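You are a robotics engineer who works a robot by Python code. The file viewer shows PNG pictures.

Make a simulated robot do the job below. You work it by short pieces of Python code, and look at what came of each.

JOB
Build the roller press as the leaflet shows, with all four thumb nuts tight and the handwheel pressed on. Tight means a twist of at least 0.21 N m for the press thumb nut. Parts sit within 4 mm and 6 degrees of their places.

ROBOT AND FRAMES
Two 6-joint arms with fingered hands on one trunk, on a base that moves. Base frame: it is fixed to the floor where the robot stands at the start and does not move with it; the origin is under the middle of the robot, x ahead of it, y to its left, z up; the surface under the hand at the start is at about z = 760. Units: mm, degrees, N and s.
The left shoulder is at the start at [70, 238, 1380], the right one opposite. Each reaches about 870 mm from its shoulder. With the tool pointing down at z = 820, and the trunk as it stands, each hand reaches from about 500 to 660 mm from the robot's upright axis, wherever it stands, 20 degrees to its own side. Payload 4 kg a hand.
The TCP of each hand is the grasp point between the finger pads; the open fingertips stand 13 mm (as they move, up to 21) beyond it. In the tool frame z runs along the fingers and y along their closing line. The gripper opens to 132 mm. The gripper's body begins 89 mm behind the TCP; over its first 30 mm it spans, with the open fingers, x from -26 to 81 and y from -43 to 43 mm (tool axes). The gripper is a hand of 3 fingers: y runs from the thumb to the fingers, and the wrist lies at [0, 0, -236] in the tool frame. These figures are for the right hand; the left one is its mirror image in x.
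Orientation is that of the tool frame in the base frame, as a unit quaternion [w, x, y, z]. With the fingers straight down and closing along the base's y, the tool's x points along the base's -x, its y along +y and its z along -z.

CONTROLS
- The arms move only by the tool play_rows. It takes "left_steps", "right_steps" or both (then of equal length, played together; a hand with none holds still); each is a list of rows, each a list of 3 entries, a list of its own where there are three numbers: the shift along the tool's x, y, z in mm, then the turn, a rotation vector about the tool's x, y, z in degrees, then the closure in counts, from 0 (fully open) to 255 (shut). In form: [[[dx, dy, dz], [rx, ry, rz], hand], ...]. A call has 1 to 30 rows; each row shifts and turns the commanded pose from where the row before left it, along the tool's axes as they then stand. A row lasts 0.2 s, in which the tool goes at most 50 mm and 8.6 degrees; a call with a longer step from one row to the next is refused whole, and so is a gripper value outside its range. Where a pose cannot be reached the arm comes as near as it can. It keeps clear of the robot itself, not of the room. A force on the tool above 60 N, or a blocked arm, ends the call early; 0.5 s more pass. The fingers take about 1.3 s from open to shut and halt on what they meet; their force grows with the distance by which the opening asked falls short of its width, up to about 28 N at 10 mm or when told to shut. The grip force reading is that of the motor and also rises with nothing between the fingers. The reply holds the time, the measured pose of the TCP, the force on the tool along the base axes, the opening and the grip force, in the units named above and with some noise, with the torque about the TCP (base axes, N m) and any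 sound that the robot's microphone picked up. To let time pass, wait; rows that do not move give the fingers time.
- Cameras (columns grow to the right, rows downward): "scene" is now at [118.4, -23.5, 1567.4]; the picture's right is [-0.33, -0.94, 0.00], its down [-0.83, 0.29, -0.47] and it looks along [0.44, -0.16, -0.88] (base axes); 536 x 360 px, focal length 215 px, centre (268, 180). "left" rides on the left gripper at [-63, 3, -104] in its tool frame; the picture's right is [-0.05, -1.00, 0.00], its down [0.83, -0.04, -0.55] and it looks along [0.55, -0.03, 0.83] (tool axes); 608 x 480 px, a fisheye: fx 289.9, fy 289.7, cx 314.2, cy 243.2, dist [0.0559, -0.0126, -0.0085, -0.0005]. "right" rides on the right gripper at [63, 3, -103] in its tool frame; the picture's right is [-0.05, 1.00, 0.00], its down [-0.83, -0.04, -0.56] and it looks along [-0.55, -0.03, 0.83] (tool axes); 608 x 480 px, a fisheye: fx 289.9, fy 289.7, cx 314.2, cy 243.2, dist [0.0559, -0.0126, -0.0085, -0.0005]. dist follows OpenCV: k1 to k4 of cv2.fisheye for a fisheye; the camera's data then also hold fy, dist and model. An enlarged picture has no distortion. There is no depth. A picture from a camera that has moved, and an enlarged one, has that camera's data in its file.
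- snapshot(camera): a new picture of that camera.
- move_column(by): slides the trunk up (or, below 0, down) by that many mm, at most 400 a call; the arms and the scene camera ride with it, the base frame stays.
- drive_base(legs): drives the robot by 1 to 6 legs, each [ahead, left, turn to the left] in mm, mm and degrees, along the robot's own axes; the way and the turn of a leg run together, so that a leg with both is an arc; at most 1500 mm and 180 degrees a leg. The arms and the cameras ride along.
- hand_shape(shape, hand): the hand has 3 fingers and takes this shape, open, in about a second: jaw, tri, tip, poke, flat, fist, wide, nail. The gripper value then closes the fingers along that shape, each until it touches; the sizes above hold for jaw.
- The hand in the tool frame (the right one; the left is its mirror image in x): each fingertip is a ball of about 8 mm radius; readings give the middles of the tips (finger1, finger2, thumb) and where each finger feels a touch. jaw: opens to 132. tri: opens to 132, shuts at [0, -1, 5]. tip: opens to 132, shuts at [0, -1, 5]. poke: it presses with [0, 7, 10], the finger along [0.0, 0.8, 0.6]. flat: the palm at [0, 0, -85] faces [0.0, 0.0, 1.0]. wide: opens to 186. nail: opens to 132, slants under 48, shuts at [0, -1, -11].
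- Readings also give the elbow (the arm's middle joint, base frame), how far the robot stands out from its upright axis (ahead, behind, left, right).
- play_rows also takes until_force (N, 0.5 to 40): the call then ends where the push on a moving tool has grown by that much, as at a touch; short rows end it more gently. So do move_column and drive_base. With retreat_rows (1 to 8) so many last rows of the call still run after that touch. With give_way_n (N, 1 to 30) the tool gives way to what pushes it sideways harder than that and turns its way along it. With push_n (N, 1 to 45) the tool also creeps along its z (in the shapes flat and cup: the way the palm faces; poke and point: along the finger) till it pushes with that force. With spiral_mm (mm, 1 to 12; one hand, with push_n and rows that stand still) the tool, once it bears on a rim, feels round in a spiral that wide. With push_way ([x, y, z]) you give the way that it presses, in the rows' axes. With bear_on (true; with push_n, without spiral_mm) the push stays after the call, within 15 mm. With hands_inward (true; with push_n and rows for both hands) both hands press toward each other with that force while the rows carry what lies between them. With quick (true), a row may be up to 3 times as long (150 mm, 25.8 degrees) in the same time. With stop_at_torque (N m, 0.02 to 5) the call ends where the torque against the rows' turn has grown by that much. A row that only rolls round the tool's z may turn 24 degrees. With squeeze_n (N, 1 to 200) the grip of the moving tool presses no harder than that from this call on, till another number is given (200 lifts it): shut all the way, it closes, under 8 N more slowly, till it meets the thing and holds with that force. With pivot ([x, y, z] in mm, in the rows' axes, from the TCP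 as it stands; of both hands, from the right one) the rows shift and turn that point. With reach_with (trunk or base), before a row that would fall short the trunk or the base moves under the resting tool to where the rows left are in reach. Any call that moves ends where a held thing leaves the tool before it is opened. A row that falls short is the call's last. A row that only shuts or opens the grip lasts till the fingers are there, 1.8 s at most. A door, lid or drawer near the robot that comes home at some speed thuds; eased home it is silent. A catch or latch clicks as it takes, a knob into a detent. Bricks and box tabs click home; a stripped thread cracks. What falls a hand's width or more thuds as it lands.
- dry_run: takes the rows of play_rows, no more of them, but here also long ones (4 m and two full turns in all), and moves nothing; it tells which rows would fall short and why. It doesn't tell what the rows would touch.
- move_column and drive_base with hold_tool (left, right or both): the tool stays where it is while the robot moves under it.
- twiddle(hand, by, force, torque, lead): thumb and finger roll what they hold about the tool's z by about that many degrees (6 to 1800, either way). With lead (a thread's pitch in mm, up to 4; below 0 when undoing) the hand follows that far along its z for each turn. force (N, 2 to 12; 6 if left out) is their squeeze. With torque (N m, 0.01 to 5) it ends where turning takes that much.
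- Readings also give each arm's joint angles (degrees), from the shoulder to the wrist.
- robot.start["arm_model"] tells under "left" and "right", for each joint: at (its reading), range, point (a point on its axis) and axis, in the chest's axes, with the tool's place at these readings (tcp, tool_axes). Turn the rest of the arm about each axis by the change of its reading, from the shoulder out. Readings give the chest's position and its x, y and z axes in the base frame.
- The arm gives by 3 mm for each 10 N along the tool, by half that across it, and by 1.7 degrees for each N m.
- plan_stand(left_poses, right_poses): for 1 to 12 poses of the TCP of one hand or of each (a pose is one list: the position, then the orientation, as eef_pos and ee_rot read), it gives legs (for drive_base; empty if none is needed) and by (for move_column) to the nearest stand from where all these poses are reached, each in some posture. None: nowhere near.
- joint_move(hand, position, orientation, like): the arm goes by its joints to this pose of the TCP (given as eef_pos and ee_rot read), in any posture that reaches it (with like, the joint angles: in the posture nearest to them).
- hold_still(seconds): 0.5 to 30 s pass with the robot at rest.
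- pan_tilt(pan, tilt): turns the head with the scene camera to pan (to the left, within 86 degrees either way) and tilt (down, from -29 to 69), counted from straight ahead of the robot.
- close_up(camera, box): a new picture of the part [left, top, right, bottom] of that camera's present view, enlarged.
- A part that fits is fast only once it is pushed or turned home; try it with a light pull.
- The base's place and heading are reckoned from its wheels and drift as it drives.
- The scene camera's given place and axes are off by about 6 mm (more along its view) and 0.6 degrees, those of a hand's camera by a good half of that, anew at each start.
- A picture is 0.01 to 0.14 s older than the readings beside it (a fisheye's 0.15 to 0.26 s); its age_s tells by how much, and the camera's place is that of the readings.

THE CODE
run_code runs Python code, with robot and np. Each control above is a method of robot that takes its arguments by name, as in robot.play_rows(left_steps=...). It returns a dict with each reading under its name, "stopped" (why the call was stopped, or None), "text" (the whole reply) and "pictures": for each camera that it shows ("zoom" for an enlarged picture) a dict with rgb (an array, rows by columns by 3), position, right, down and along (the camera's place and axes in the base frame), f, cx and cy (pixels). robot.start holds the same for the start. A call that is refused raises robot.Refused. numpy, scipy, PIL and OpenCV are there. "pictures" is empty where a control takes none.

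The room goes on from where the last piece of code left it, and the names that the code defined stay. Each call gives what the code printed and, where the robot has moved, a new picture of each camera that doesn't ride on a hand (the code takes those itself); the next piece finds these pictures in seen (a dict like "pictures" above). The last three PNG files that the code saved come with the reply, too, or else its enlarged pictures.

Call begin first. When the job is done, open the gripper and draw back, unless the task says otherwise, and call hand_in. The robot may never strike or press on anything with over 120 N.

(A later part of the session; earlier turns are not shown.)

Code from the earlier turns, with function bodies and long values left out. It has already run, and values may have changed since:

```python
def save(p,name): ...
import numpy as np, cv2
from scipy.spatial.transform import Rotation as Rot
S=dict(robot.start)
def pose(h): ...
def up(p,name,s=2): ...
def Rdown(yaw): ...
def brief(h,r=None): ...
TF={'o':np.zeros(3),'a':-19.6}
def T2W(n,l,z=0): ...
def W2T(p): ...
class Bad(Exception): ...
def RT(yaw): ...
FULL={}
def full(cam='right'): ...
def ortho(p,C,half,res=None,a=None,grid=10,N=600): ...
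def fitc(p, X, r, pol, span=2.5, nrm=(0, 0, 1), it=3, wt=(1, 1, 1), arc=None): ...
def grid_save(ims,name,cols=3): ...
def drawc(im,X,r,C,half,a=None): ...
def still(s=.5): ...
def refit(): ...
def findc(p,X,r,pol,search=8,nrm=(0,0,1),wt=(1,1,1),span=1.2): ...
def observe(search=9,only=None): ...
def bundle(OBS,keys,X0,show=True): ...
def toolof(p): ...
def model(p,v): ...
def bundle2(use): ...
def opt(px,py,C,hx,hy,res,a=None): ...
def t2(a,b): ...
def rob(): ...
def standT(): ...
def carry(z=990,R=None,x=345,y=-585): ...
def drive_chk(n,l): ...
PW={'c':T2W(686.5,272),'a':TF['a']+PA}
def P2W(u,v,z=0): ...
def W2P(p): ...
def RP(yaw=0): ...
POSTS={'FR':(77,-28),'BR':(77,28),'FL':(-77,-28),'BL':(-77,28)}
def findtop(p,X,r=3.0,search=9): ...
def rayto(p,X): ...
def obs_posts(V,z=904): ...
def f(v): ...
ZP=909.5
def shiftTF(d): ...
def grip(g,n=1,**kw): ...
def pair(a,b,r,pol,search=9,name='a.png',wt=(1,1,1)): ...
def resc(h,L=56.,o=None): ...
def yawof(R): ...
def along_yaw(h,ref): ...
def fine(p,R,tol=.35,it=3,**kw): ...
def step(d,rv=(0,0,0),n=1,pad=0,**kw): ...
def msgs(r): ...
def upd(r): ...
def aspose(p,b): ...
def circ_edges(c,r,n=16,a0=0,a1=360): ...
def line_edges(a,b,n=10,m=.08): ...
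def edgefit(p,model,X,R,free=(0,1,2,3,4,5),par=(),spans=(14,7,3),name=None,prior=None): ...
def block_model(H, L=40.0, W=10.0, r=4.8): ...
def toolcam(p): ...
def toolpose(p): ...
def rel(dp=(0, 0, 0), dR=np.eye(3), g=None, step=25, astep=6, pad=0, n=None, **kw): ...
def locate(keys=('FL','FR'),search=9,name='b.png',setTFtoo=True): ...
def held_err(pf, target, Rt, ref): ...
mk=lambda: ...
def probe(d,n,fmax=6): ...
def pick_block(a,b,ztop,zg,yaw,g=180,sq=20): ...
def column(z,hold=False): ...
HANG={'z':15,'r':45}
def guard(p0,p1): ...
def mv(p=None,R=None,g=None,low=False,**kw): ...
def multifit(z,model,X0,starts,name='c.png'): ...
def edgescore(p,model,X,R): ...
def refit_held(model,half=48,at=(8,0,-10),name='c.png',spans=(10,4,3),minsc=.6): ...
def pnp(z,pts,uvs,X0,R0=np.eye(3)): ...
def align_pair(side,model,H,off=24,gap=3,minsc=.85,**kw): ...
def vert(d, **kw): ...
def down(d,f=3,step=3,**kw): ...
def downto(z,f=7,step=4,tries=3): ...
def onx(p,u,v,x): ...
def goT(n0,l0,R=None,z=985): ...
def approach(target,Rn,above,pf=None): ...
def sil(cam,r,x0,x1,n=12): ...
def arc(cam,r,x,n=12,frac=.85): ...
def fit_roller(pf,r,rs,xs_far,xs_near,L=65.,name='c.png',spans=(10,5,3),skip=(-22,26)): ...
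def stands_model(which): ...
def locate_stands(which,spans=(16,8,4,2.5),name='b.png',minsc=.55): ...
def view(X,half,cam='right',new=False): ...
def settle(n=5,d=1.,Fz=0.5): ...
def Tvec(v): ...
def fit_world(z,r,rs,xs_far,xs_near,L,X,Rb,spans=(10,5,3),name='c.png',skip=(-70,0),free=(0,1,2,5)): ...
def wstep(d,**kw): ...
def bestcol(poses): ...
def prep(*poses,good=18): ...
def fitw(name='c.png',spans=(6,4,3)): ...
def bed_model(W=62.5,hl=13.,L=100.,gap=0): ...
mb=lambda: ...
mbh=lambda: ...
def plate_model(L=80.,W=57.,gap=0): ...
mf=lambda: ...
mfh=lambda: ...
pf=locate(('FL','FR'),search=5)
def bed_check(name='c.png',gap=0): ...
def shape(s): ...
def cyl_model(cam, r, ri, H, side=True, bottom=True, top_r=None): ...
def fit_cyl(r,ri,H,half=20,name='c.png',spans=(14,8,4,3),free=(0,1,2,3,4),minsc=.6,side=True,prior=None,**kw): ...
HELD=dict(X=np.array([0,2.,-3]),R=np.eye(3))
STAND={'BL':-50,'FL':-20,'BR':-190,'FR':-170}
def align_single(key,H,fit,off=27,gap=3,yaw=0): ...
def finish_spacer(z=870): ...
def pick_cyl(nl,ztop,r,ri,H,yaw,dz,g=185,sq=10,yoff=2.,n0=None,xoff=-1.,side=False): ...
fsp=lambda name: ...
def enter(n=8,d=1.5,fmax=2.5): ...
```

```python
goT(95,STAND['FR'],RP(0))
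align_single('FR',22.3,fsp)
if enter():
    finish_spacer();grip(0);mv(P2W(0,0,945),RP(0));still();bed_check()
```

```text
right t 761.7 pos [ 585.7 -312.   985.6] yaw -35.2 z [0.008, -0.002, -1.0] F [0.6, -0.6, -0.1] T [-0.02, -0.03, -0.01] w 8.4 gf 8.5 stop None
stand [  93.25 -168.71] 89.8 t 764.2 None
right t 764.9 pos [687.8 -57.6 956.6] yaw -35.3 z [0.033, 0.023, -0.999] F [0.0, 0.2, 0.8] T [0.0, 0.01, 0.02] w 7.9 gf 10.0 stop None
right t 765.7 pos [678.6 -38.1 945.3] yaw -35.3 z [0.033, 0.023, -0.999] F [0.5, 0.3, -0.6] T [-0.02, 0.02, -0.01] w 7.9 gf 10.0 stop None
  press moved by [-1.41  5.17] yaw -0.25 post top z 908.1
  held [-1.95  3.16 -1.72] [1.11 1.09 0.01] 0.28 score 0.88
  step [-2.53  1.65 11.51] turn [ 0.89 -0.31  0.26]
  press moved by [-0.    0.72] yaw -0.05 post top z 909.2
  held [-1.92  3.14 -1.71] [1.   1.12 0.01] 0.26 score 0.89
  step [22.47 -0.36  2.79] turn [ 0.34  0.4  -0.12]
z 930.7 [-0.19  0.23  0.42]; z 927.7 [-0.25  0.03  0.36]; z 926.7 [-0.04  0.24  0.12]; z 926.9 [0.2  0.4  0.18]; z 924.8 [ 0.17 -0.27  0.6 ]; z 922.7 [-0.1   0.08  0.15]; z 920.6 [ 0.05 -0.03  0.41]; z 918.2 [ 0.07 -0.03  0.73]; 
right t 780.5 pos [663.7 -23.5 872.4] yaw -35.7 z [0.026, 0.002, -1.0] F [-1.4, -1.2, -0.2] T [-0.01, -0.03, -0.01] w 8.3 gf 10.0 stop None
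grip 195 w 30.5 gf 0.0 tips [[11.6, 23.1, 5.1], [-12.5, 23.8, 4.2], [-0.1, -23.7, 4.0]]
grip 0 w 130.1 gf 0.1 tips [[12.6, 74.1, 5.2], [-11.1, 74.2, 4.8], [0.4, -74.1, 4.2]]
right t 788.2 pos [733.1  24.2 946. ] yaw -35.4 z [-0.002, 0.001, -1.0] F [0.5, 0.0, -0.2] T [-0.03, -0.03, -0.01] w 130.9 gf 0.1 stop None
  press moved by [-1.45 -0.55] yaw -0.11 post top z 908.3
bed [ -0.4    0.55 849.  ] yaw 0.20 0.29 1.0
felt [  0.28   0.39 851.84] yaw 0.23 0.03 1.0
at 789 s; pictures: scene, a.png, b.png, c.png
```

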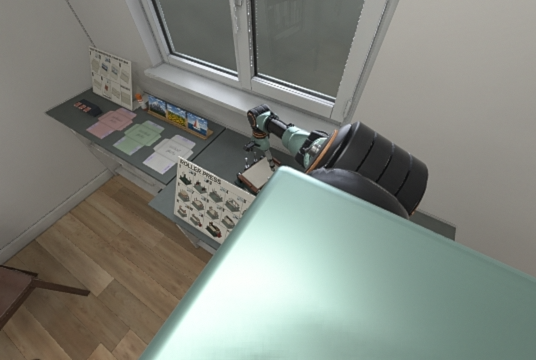

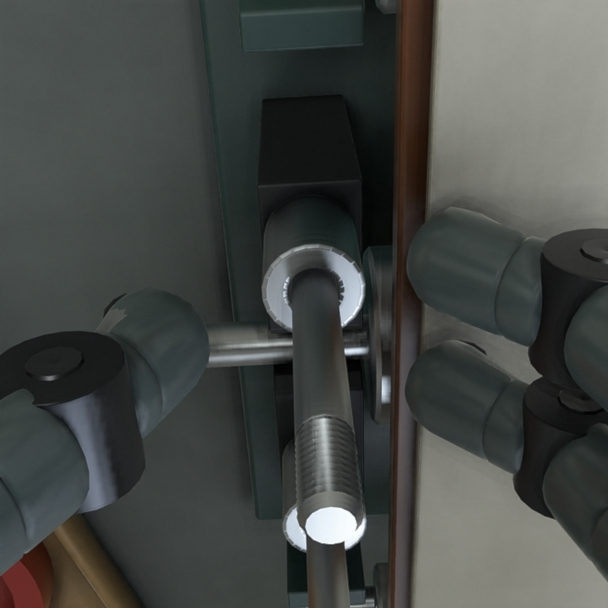

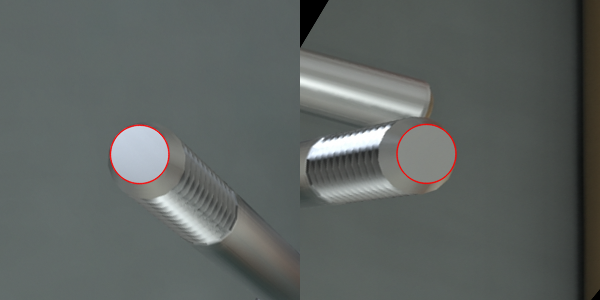

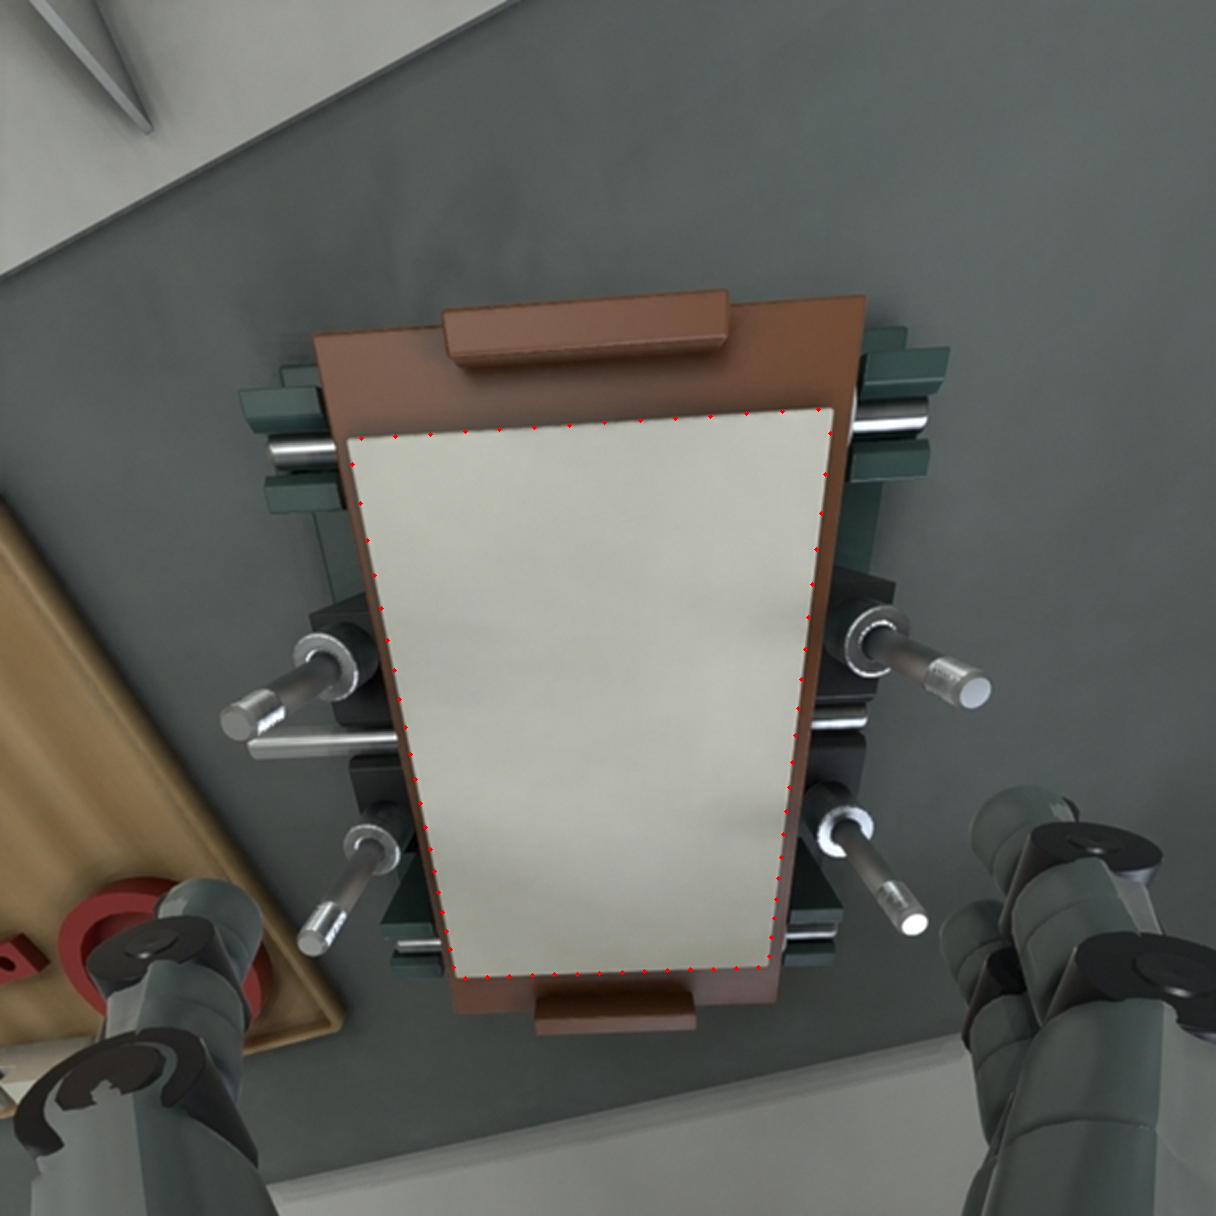

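```python
def pick_block(a,b,ztop,zg,yaw,g=180,sq=16,n0=None,hover=60):
    nl=(np.array(a)+np.array(b))/2
    n0=n0 if n0 is not None else float(np.clip(nl[0]-560,20,85))
    goT(n0,nl[1]-340,RT(yaw))
    a=T2W(*a,ztop);b=T2W(*b,ztop);c=(a+b)/2
    R=Rdown(along_yaw([a,b],TF['a']+yaw));hv=np.r_[c[:2],ztop+hover];mid=np.r_[c[:2],900]
    try: prep((mid,R),good=8)
    except Bad:
        p,_=pose('right');m0=np.r_[p[:2],900];prep((m0,R),good=8);mv(m0,R,quiet=True);prep((mid,R),good=8)
    mv(mid,R,g=g,quiet=True);prep((hv,R),(np.r_[c[:2],zg],R));mv(hv,R,quiet=True);still()
    h=resc(pair(a,b,4.8,1,11,name='b.png'));c2=(h[0]+h[1])/2;print('  centre',W2T(c2))
    if abs(c2[2]-ztop)>4: raise Bad('height')
    shiftTF(c2-c)
    Rn=Rdown(along_yaw(h,TF['a']+yaw));approach(c2-Rn@[-1,.5,0],Rn,22)
    down(22+ztop-zg,4,4)
    if S['stopped']: print(S.get('right_touch'));raise Bad('touch')
    grip(255,n=2,squeeze_n=sq);still();print(S.get('right_touch'))
    vert(-20,step=7);vert(-50);still();brief('right')
    HELD.update(X=np.array([-1,0,zg-ztop]),R=np.eye(3));full()
pick_block((627.3,-49.2),(627.4,-104.8),800.5,790,-90)
t,R=toolpose(FULL['right']);z=toolcam(view(t+R@[8,0,-5],48))
X,Rb,par,e=edgefit(z,lambda H:block_model(H,39.75,9.95),HELD['X'],HELD['R'],par=(35,),spans=(24,12,5,3),name='c.png')
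print(X,np.degrees(Rot.from_matrix(Rb).as_rotvec()),par,e)
```

```text
right t 789.3 pos [733.5  24.3 984.8] yaw -35.4 z [0.0, 0.0, -1.0] F [0.9, 0.4, 0.1] T [0.01, 0.02, 0.02] w 130.9 gf 0.0 stop None
right t 792.0 pos [687.7 -56.4 986.9] yaw -110.2 z [-0.001, 0.002, -1.0] F [-0.2, 0.1, 0.0] T [-0.03, 0.02, -0.03] w 130.9 gf 0.0 stop None
stand [  73.22 -410.99] 90.0 t 794.4 None
  trunk (np.float64(31.821611558925973), 1440) now 14
  hole [626.31 -50.33 800.5 ] 4.73 0.036
  hole [ 626.33 -105.83  800.5 ] 4.69 0.039
  spacing 55.50
  centre [626.29 -78.67 799.02]
right t 802.1 pos [ 553.2 -277.6  788.4] yaw -110.5 z [0.0, 0.0, -1.0] F [-0.4, -0.9, -0.3] T [-0.01, 0.05, -0.02] w 39.4 gf 0.0 stop None
grip 255 w 16.5 gf 16.0 tips [[11.8, 17.1, 4.4], [-11.2, 16.4, 5.0], [-1.2, -15.4, 4.3]]
[[12.2, 10.8, 5.8], [-12.0, 11.4, 4.2], [-0.5, -8.9, 3.6]]
right t 806.8 pos [ 553.9 -276.6  859. ] yaw -110.5 z [-0.001, 0.002, -1.0] F [-0.5, 0.1, -0.8] T [0.01, -0.01, -0.02] w 16.6 gf 16.3 stop None
[  0.15   2.34 -11.78] [1.54 0.13 0.16] [35.1] 0.023012919620814823
at 807 s; pictures: scene, b.png, c.png
```

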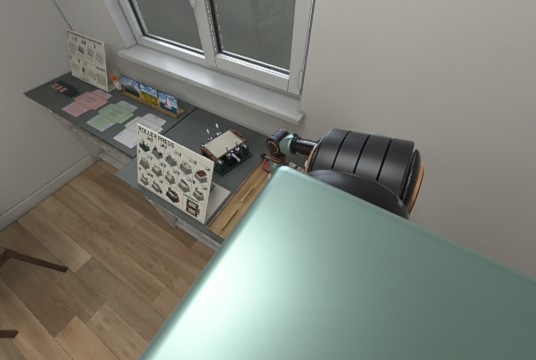

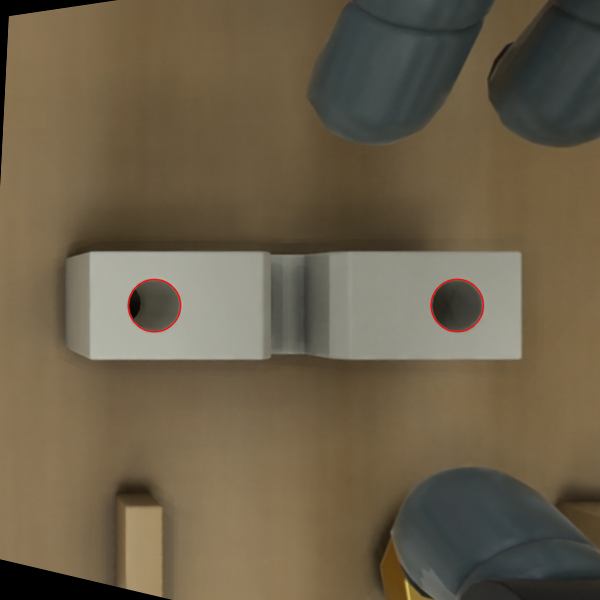

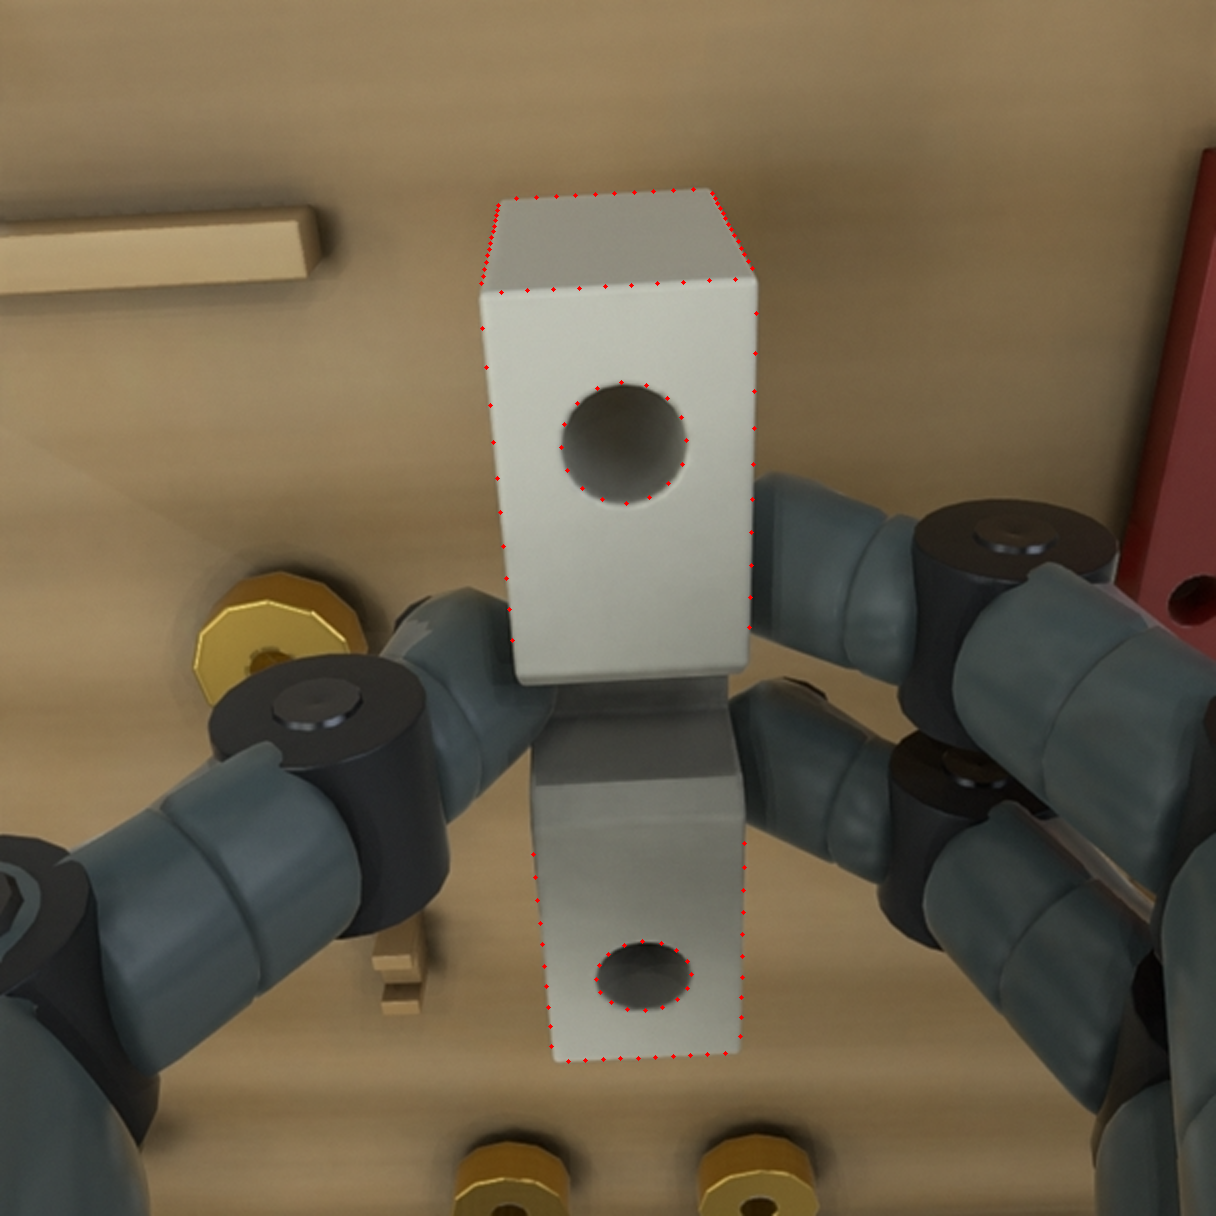

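```python
HELD.update(X=X,R=Rb);mc=lambda:block_model(35.05,39.75,9.95)
def align_pair(side,model,H,off=24,gap=3,minsc=.75,zlow=870,**kw):
    u=77*side;HANG.update(z=max(15,H+HELD['X'][2]+1),r=45)
    Rn=RP(0)@HELD['R'].T;tn=lambda X:X-Rn@(HELD['X']+HELD['R']@np.array([0,0,H]))
    a=tn(P2W(u-side*32,0,ZP+14+max(0,14-H-HELD['X'][2])));b=np.r_[tn(P2W(u,0,0))[:2],zlow]
    p,R=pose('right')
    if p[2]>a[2]+20: mv(np.r_[p[:2],a[2]+10],Rn,quiet=True)
    prep((a,Rn),(b,Rn));mv(a,Rn);still()
    pf=locate();refit_held(model,name=None,minsc=minsc,**kw)
    zb=PW['z']+6+max(0,14-H-HELD['X'][2])
    dp,dR=held_err(pf,P2W(u-side*off,0,zb),RP(0),(0,0,H));rel(dp,dR);still()
    pf=locate(search=4);refit_held(model,name='c.png',minsc=minsc,**kw)
    dp,dR=held_err(pf,P2W(u,0,zb-6+gap),RP(0),(0,0,H))
    rel(dp,dR,step=10);still()
goT(95,-50,RP(0))
align_pair(-1,mc,35.05)
if enter():
    for i in range(3):
        down(pose('right')[0][2]-871,4,3)
        if pose('right')[0][2]<878: break
    settle(3);up(full(),'a.png')
```

```text
right t 810.8 pos [ 590.2 -274.1  985.8] yaw -35.4 z [-0.002, -0.006, -1.0] F [-0.6, -0.1, -0.3] T [0.03, -0.02, 0.01] w 16.6 gf 16.5 stop None
stand [ 93.31 -55.56] 90.2 t 813.7 None
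  trunk (np.float64(24.05022437201363), 1460) now 13
right t 816.3 pos [759.8  62.  946. ] yaw -35.6 z [0.015, 0.02, -1.0] F [-1.2, -0.1, -1.3] T [0.0, 0.01, -0.03] w 16.2 gf 15.8 stop None
  doubtful FL 2.97 0.16
  press moved by [1.57 5.61] yaw -0.16 post top z 910.3
  held [ -0.11   1.81 -11.62] [ 0.86  0.24 -0.03] 0.24 score 1.00
  step [-6.29  5.78  8.83] turn [ 0.84 -0.02  0.38]
  press moved by [0.98 1.23] yaw -0.08 post top z 908.9
  held [ -0.13   1.8  -11.61] [ 0.85  0.21 -0.02] 0.25 score 1.00
  step [ 0.55 23.28  1.81] turn [ 0.08 -0.09  0.35]
z 935.3 [-0.03  0.32  0.69]; z 933.4 [-0.21 -0.14  0.43]; z 932.4 [-0.26 -0.04  0.66]; z 931.3 [-0.09  0.11  0.28]; z 929.4 [-0.16  0.04 -0.02]; z 929.2 [ 0.15  0.21 -2.21]; z 929.0 [ 0.82  0.08 -4.19];
at 827 s; pictures: scene, b.png, c.png
```

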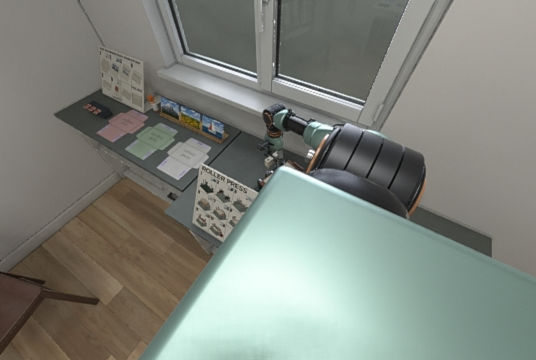

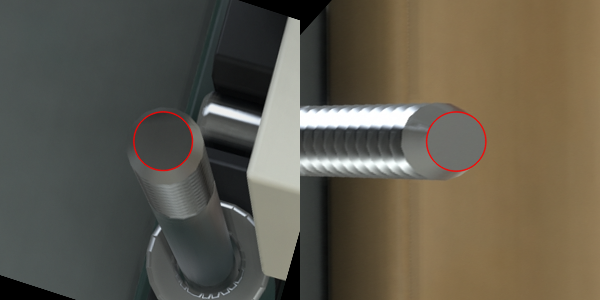

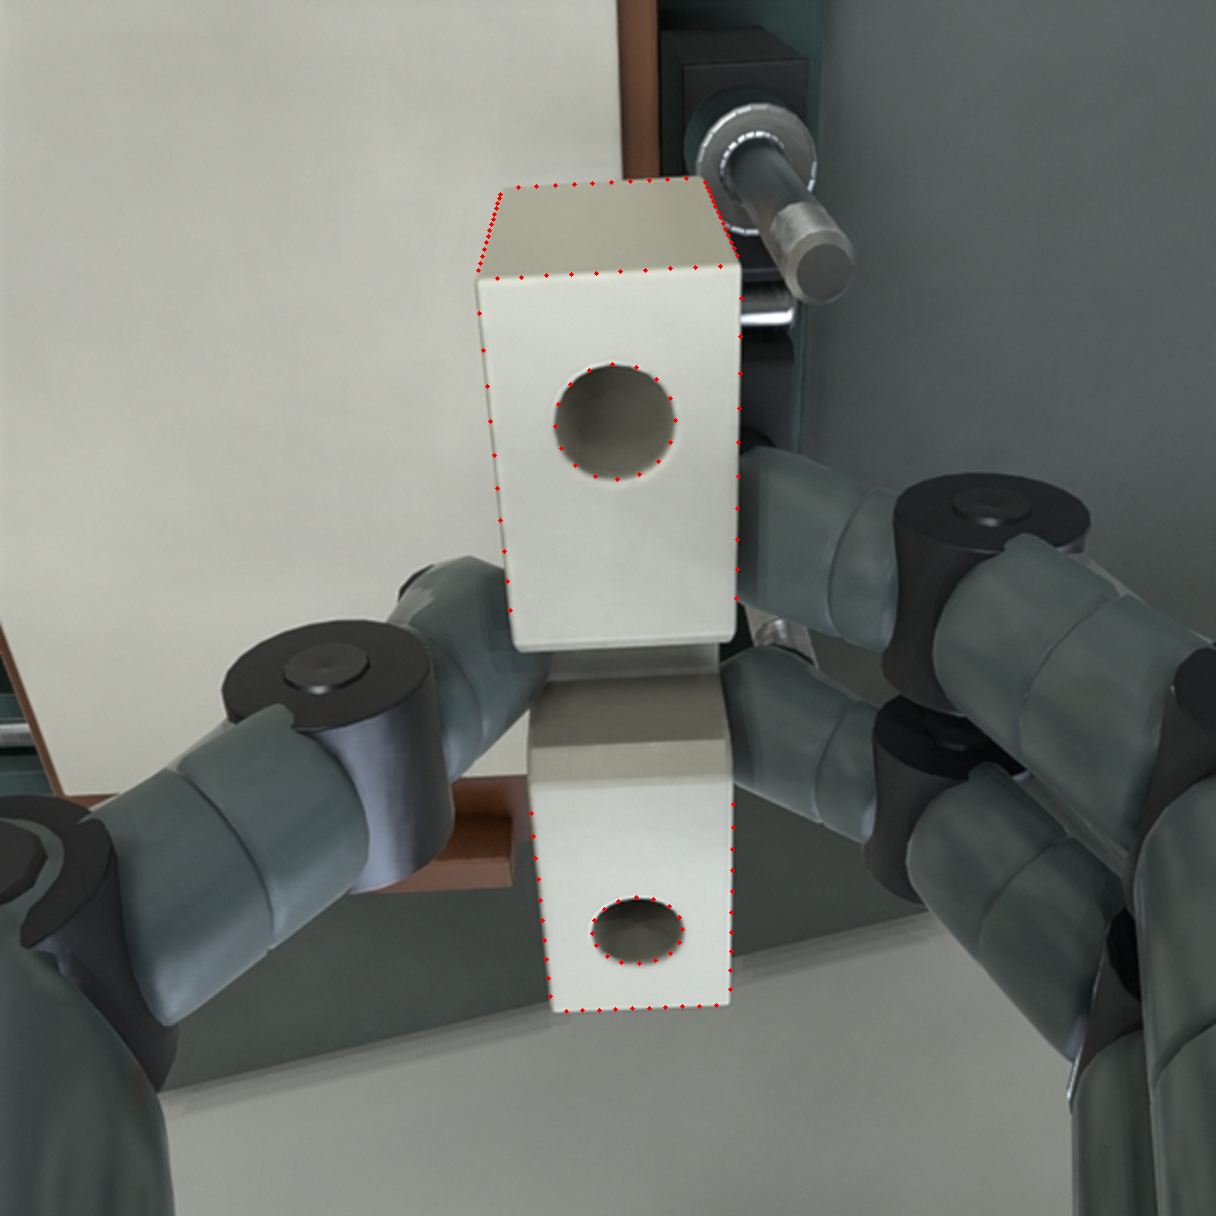

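```python
import inspect
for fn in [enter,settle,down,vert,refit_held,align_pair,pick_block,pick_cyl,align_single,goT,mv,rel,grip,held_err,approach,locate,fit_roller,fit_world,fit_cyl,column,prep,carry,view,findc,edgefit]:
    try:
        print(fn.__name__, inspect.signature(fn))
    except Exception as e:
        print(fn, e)
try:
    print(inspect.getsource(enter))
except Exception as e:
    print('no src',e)
print(brief() if callable(brief) else None)
pf=full('right')
print(type(pf), pf.keys() if hasattr(pf,'keys') else None)
```

```text
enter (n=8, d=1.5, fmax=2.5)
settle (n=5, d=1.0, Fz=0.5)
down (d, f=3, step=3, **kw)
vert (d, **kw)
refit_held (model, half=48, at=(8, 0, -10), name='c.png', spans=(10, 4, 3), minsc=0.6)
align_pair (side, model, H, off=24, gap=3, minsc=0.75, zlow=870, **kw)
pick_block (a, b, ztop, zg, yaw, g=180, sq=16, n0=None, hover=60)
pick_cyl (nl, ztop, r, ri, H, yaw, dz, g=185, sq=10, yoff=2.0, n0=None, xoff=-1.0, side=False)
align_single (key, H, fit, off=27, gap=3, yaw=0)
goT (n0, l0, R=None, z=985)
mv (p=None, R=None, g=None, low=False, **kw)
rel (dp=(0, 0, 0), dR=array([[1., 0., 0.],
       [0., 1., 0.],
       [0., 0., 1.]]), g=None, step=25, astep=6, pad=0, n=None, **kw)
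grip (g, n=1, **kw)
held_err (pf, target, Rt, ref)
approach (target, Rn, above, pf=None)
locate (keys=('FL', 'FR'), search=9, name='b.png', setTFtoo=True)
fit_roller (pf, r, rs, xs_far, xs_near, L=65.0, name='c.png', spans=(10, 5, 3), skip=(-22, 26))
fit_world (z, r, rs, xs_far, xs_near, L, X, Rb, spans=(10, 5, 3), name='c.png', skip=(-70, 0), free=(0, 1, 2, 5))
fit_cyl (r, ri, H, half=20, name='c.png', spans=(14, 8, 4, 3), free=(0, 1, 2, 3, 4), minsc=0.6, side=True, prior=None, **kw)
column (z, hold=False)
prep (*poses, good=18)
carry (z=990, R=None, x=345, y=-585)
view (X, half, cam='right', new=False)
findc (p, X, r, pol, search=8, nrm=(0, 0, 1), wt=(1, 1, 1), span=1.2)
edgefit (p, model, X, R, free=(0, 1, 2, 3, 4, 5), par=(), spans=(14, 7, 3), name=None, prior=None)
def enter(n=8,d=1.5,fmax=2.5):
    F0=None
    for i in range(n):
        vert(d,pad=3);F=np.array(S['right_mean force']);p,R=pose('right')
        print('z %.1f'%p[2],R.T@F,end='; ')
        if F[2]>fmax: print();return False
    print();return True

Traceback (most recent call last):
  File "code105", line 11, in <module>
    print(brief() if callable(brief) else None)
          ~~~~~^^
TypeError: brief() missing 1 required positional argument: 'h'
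at 827 s; pictures: none, as the robot has not moved
```

```python
pf=full('right')
save(pf['rgb'],'a.png') if False else None
```

```text
at 827 s; pictures: none, as the robot has not moved
```

```python
up(pf,'a.png',2)
h0=dict(HELD)
refit_held(mc)
print(h0,HELD)
```

```text
  held [ -0.11   1.85 -12.23] [ 1.13  0.59 -0.12] 0.01 score 1.00
{'X': array([ -0.13,   1.8 , -11.61]), 'R': array([[ 1.  ,  0.  ,  0.  ],
       [-0.  ,  1.  , -0.01],
       [-0.  ,  0.01,  1.  ]])} {'X': array([ -0.11,   1.85, -12.23]), 'R': array([[ 1.  ,  0.  ,  0.01],
       [-0.  ,  1.  , -0.02],
       [-0.01,  0.02,  1.  ]])}
at 827 s; pictures: a.png, c.png
```

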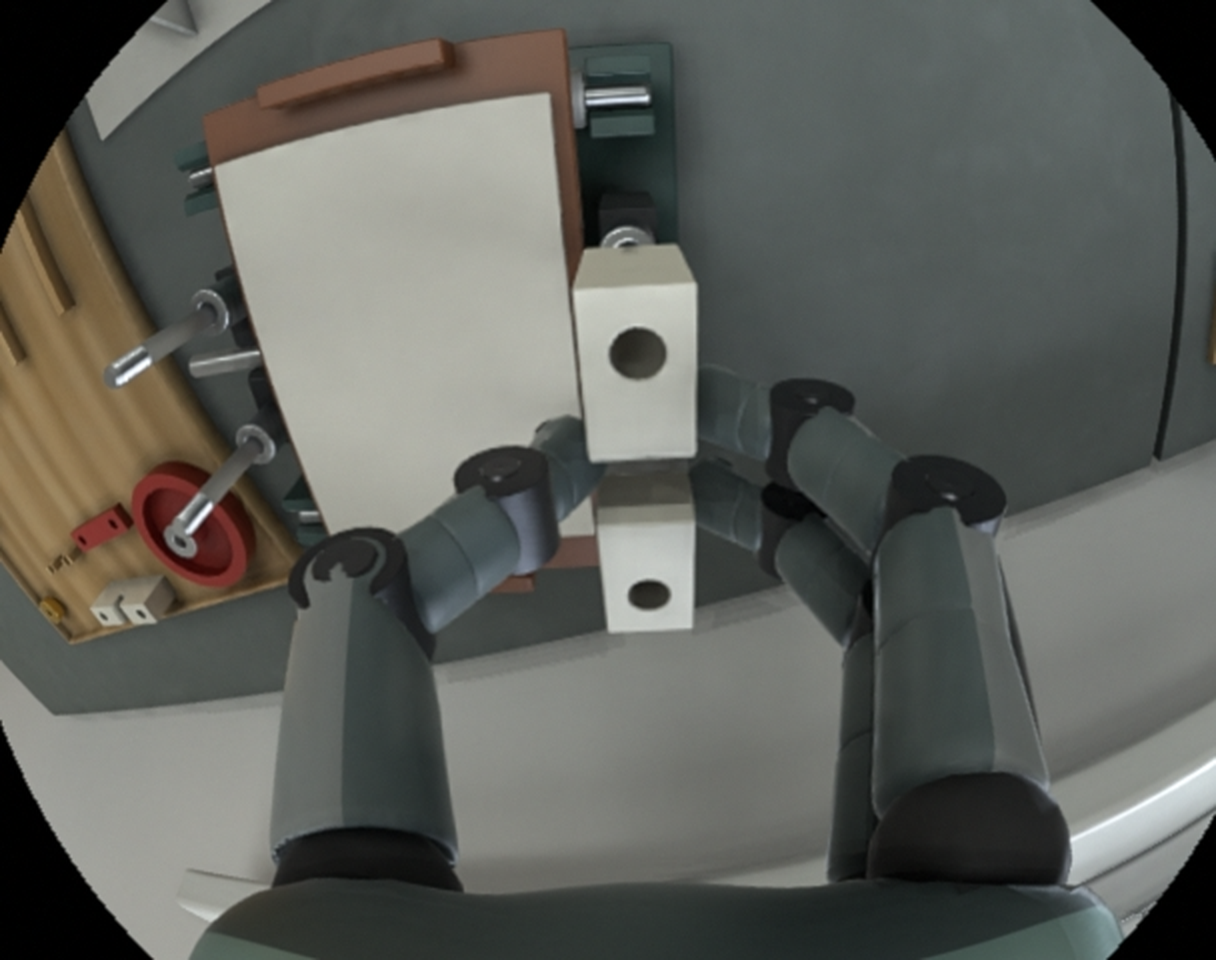

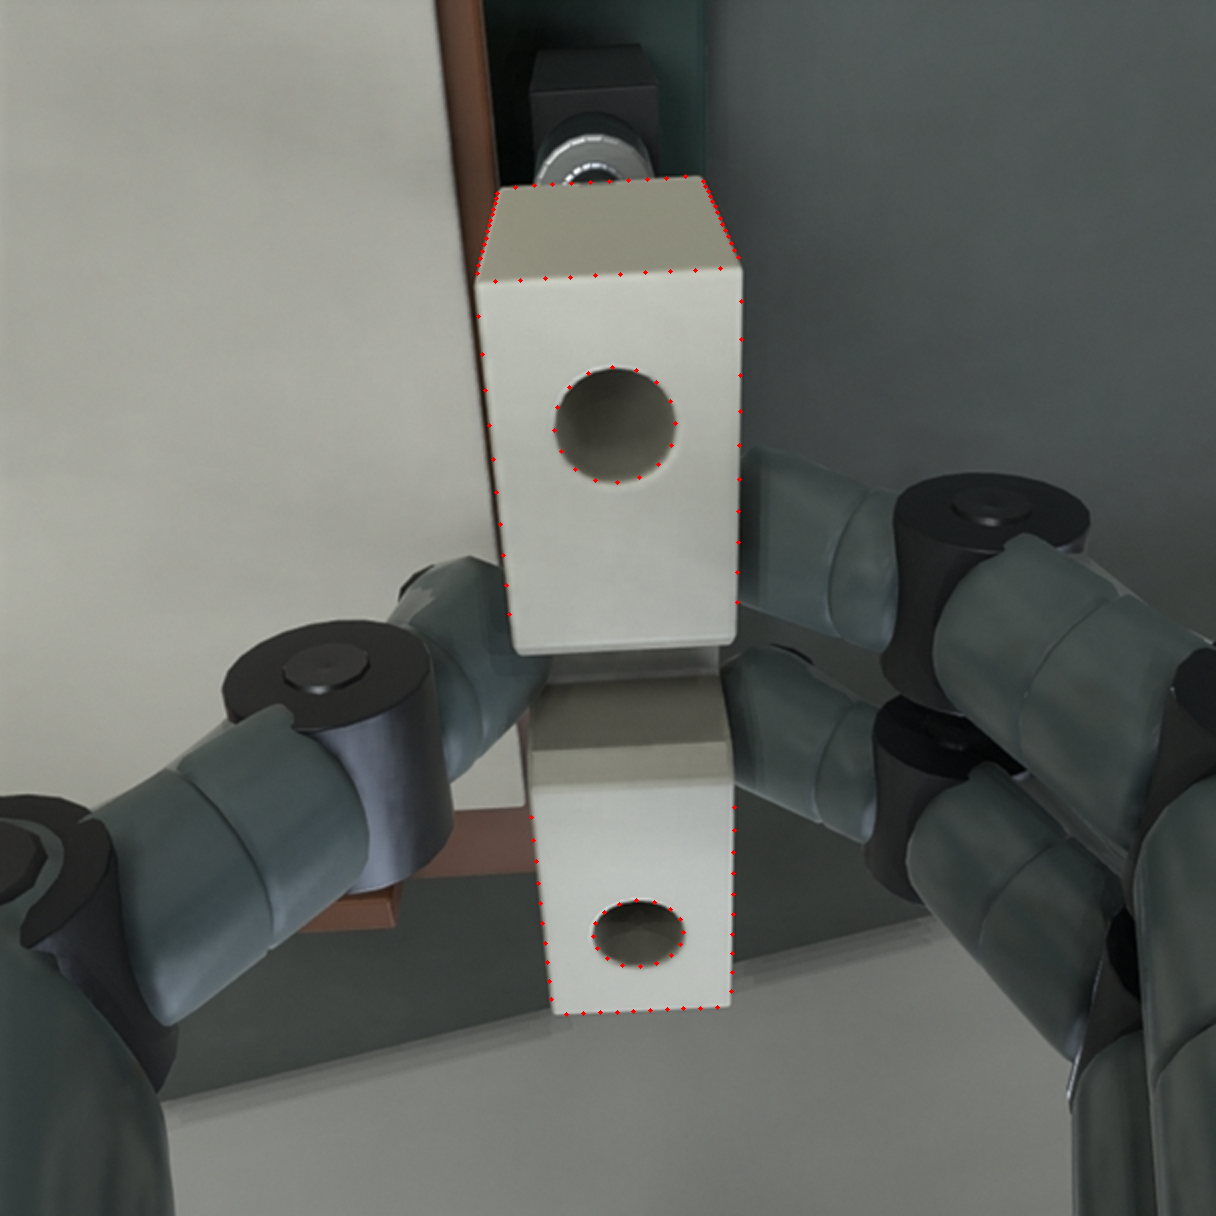

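```python
still();p,R=pose('right');print(R.T@np.array(S['right_mean force']),R.T@np.array(S['right_ft_torque']))
vert(-2.5,pad=1);rel((0.7,0,0),pad=2)
print(enter(7,1.5,3.0))
```

```text
[ 0.86  0.06 -4.32] [-0.03 -0.04 -0.05]
z 930.0 [-0.26 -0.38 -2.82]; z 929.7 [-0.08  0.24 -5.75]; 
False
at 830 s; pictures: scene
```

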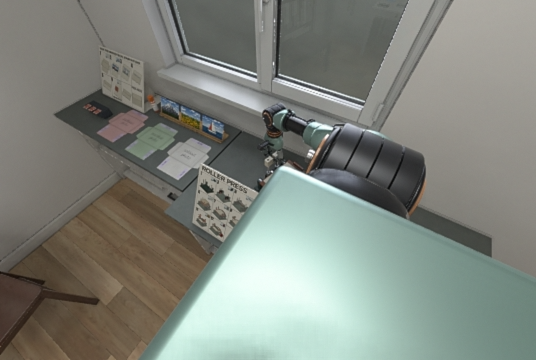

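```python
print(pose('right')[1].T@np.array(S['right_ft_torque']))
vert(-12,step=6,pad=2);still();p,R=pose('right');print(R.T@np.array(S['right_mean force']),R.T@np.array(S['right_ft_torque']))
pf=full();refit_held(mc,name=None)
t,Rt=toolpose(pf)
print('block bottom in press frame',W2P(t+Rt@(HELD['X']+HELD['R']@np.array([0,0,35.05]))), PW)
rel(Rt.T@(P2W(24,0,0)-P2W(0,0,0)),step=12);still()
pf=locate(search=5);refit_held(mc,name=None)
t,Rt=toolpose(pf)
print('block bottom in press frame',W2P(t+Rt@(HELD['X']+HELD['R']@np.array([0,0,35.05]))))
up(pf,'a.png',2)
for k in POSTS:
    X=P2W(*POSTS[k],PW['z']);p=view(X,17)
    if p is None: continue
    c,rr,sc=findtop(p,X,2.93,5);print(k,W2P(c),rr,sc)
```

```text
[0.03 0.03 0.01]
[-0.04  0.07  0.33] [-0.01 -0.    0.02]
  held [ -0.11   1.68 -11.82] [ 0.92  0.36 -0.1 ] 0.24 score 1.00
block bottom in press frame [-76.93  -4.85 914.25] {'c': array([736.45,  19.26,   0.  ]), 'a': np.float64(-35.94385233466839), 'z': np.float64(908.9261606940147)}
  press moved by [-1.24 -1.18] yaw 0.12 post top z 909.2
  held [ -0.41   1.54 -11.69] [ 0.63  1.06 -0.37] 0.24 score 1.00
block bottom in press frame [-53.05  -2.39 915.77]
FR [ 76.98 -27.97 909.22] 2.9855736332565033 0.5826005935668945
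BR [ 76.61  27.75 909.22] 2.9763295364123157 0.7179611325263977
FL [-76.99 -28.   909.22] 2.9402784200062917 0.5993790030479431
BL [-79.55  25.79 909.22] 2.8645039222079127 0.036013051867485046
at 833 s; pictures: scene, b.png, a.png
```

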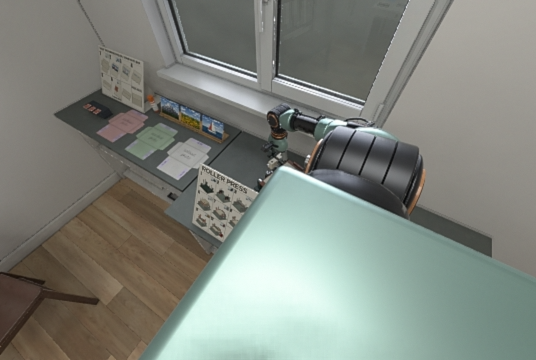

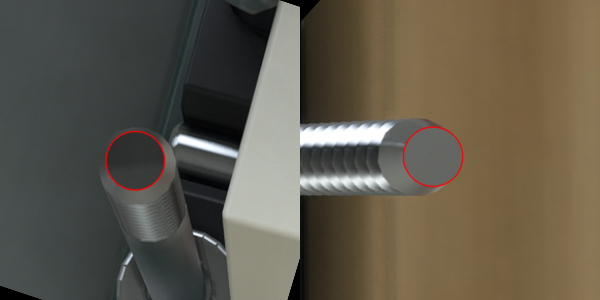

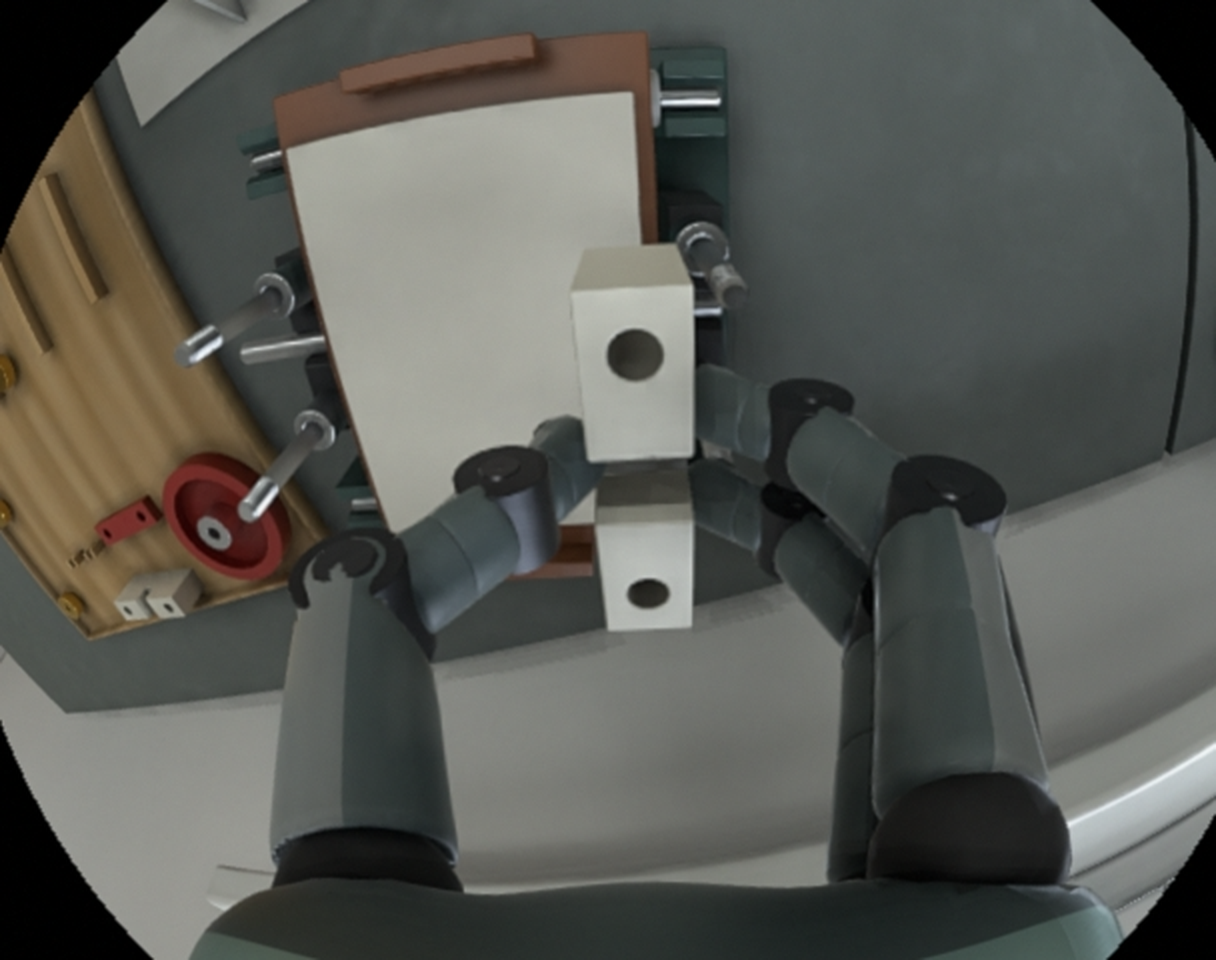

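```python
H=35.05
dp,dR=held_err(pf,P2W(-77+16,0,PW['z']+5),RP(0),(0,0,H));rel(dp,dR,step=10);still()
pf=locate(search=4);refit_held(mc,name='c.png')
t,Rt=toolpose(pf)
print('block bottom in press frame',W2P(t+Rt@(HELD['X']+HELD['R']@np.array([0,0,H]))))
dp,dR=held_err(pf,P2W(-77,0,PW['z']+3),RP(0),(0,0,H))
up(pf,'a.png',2)
```

```text
step [-2.05  8.06  1.69] turn [ 0.33 -0.75  0.18]
  press moved by [ 0.7  -0.09] yaw -0.08 post top z 908.7
  held [ -0.43   1.53 -11.68] [ 0.57  1.04 -0.39] 0.24 score 1.00
block bottom in press frame [-61.05  -0.42 913.45]
  step [-0.38 15.94  1.92] turn [0.02 0.16 0.17]
at 834 s; pictures: scene, b.png, c.png, a.png
```

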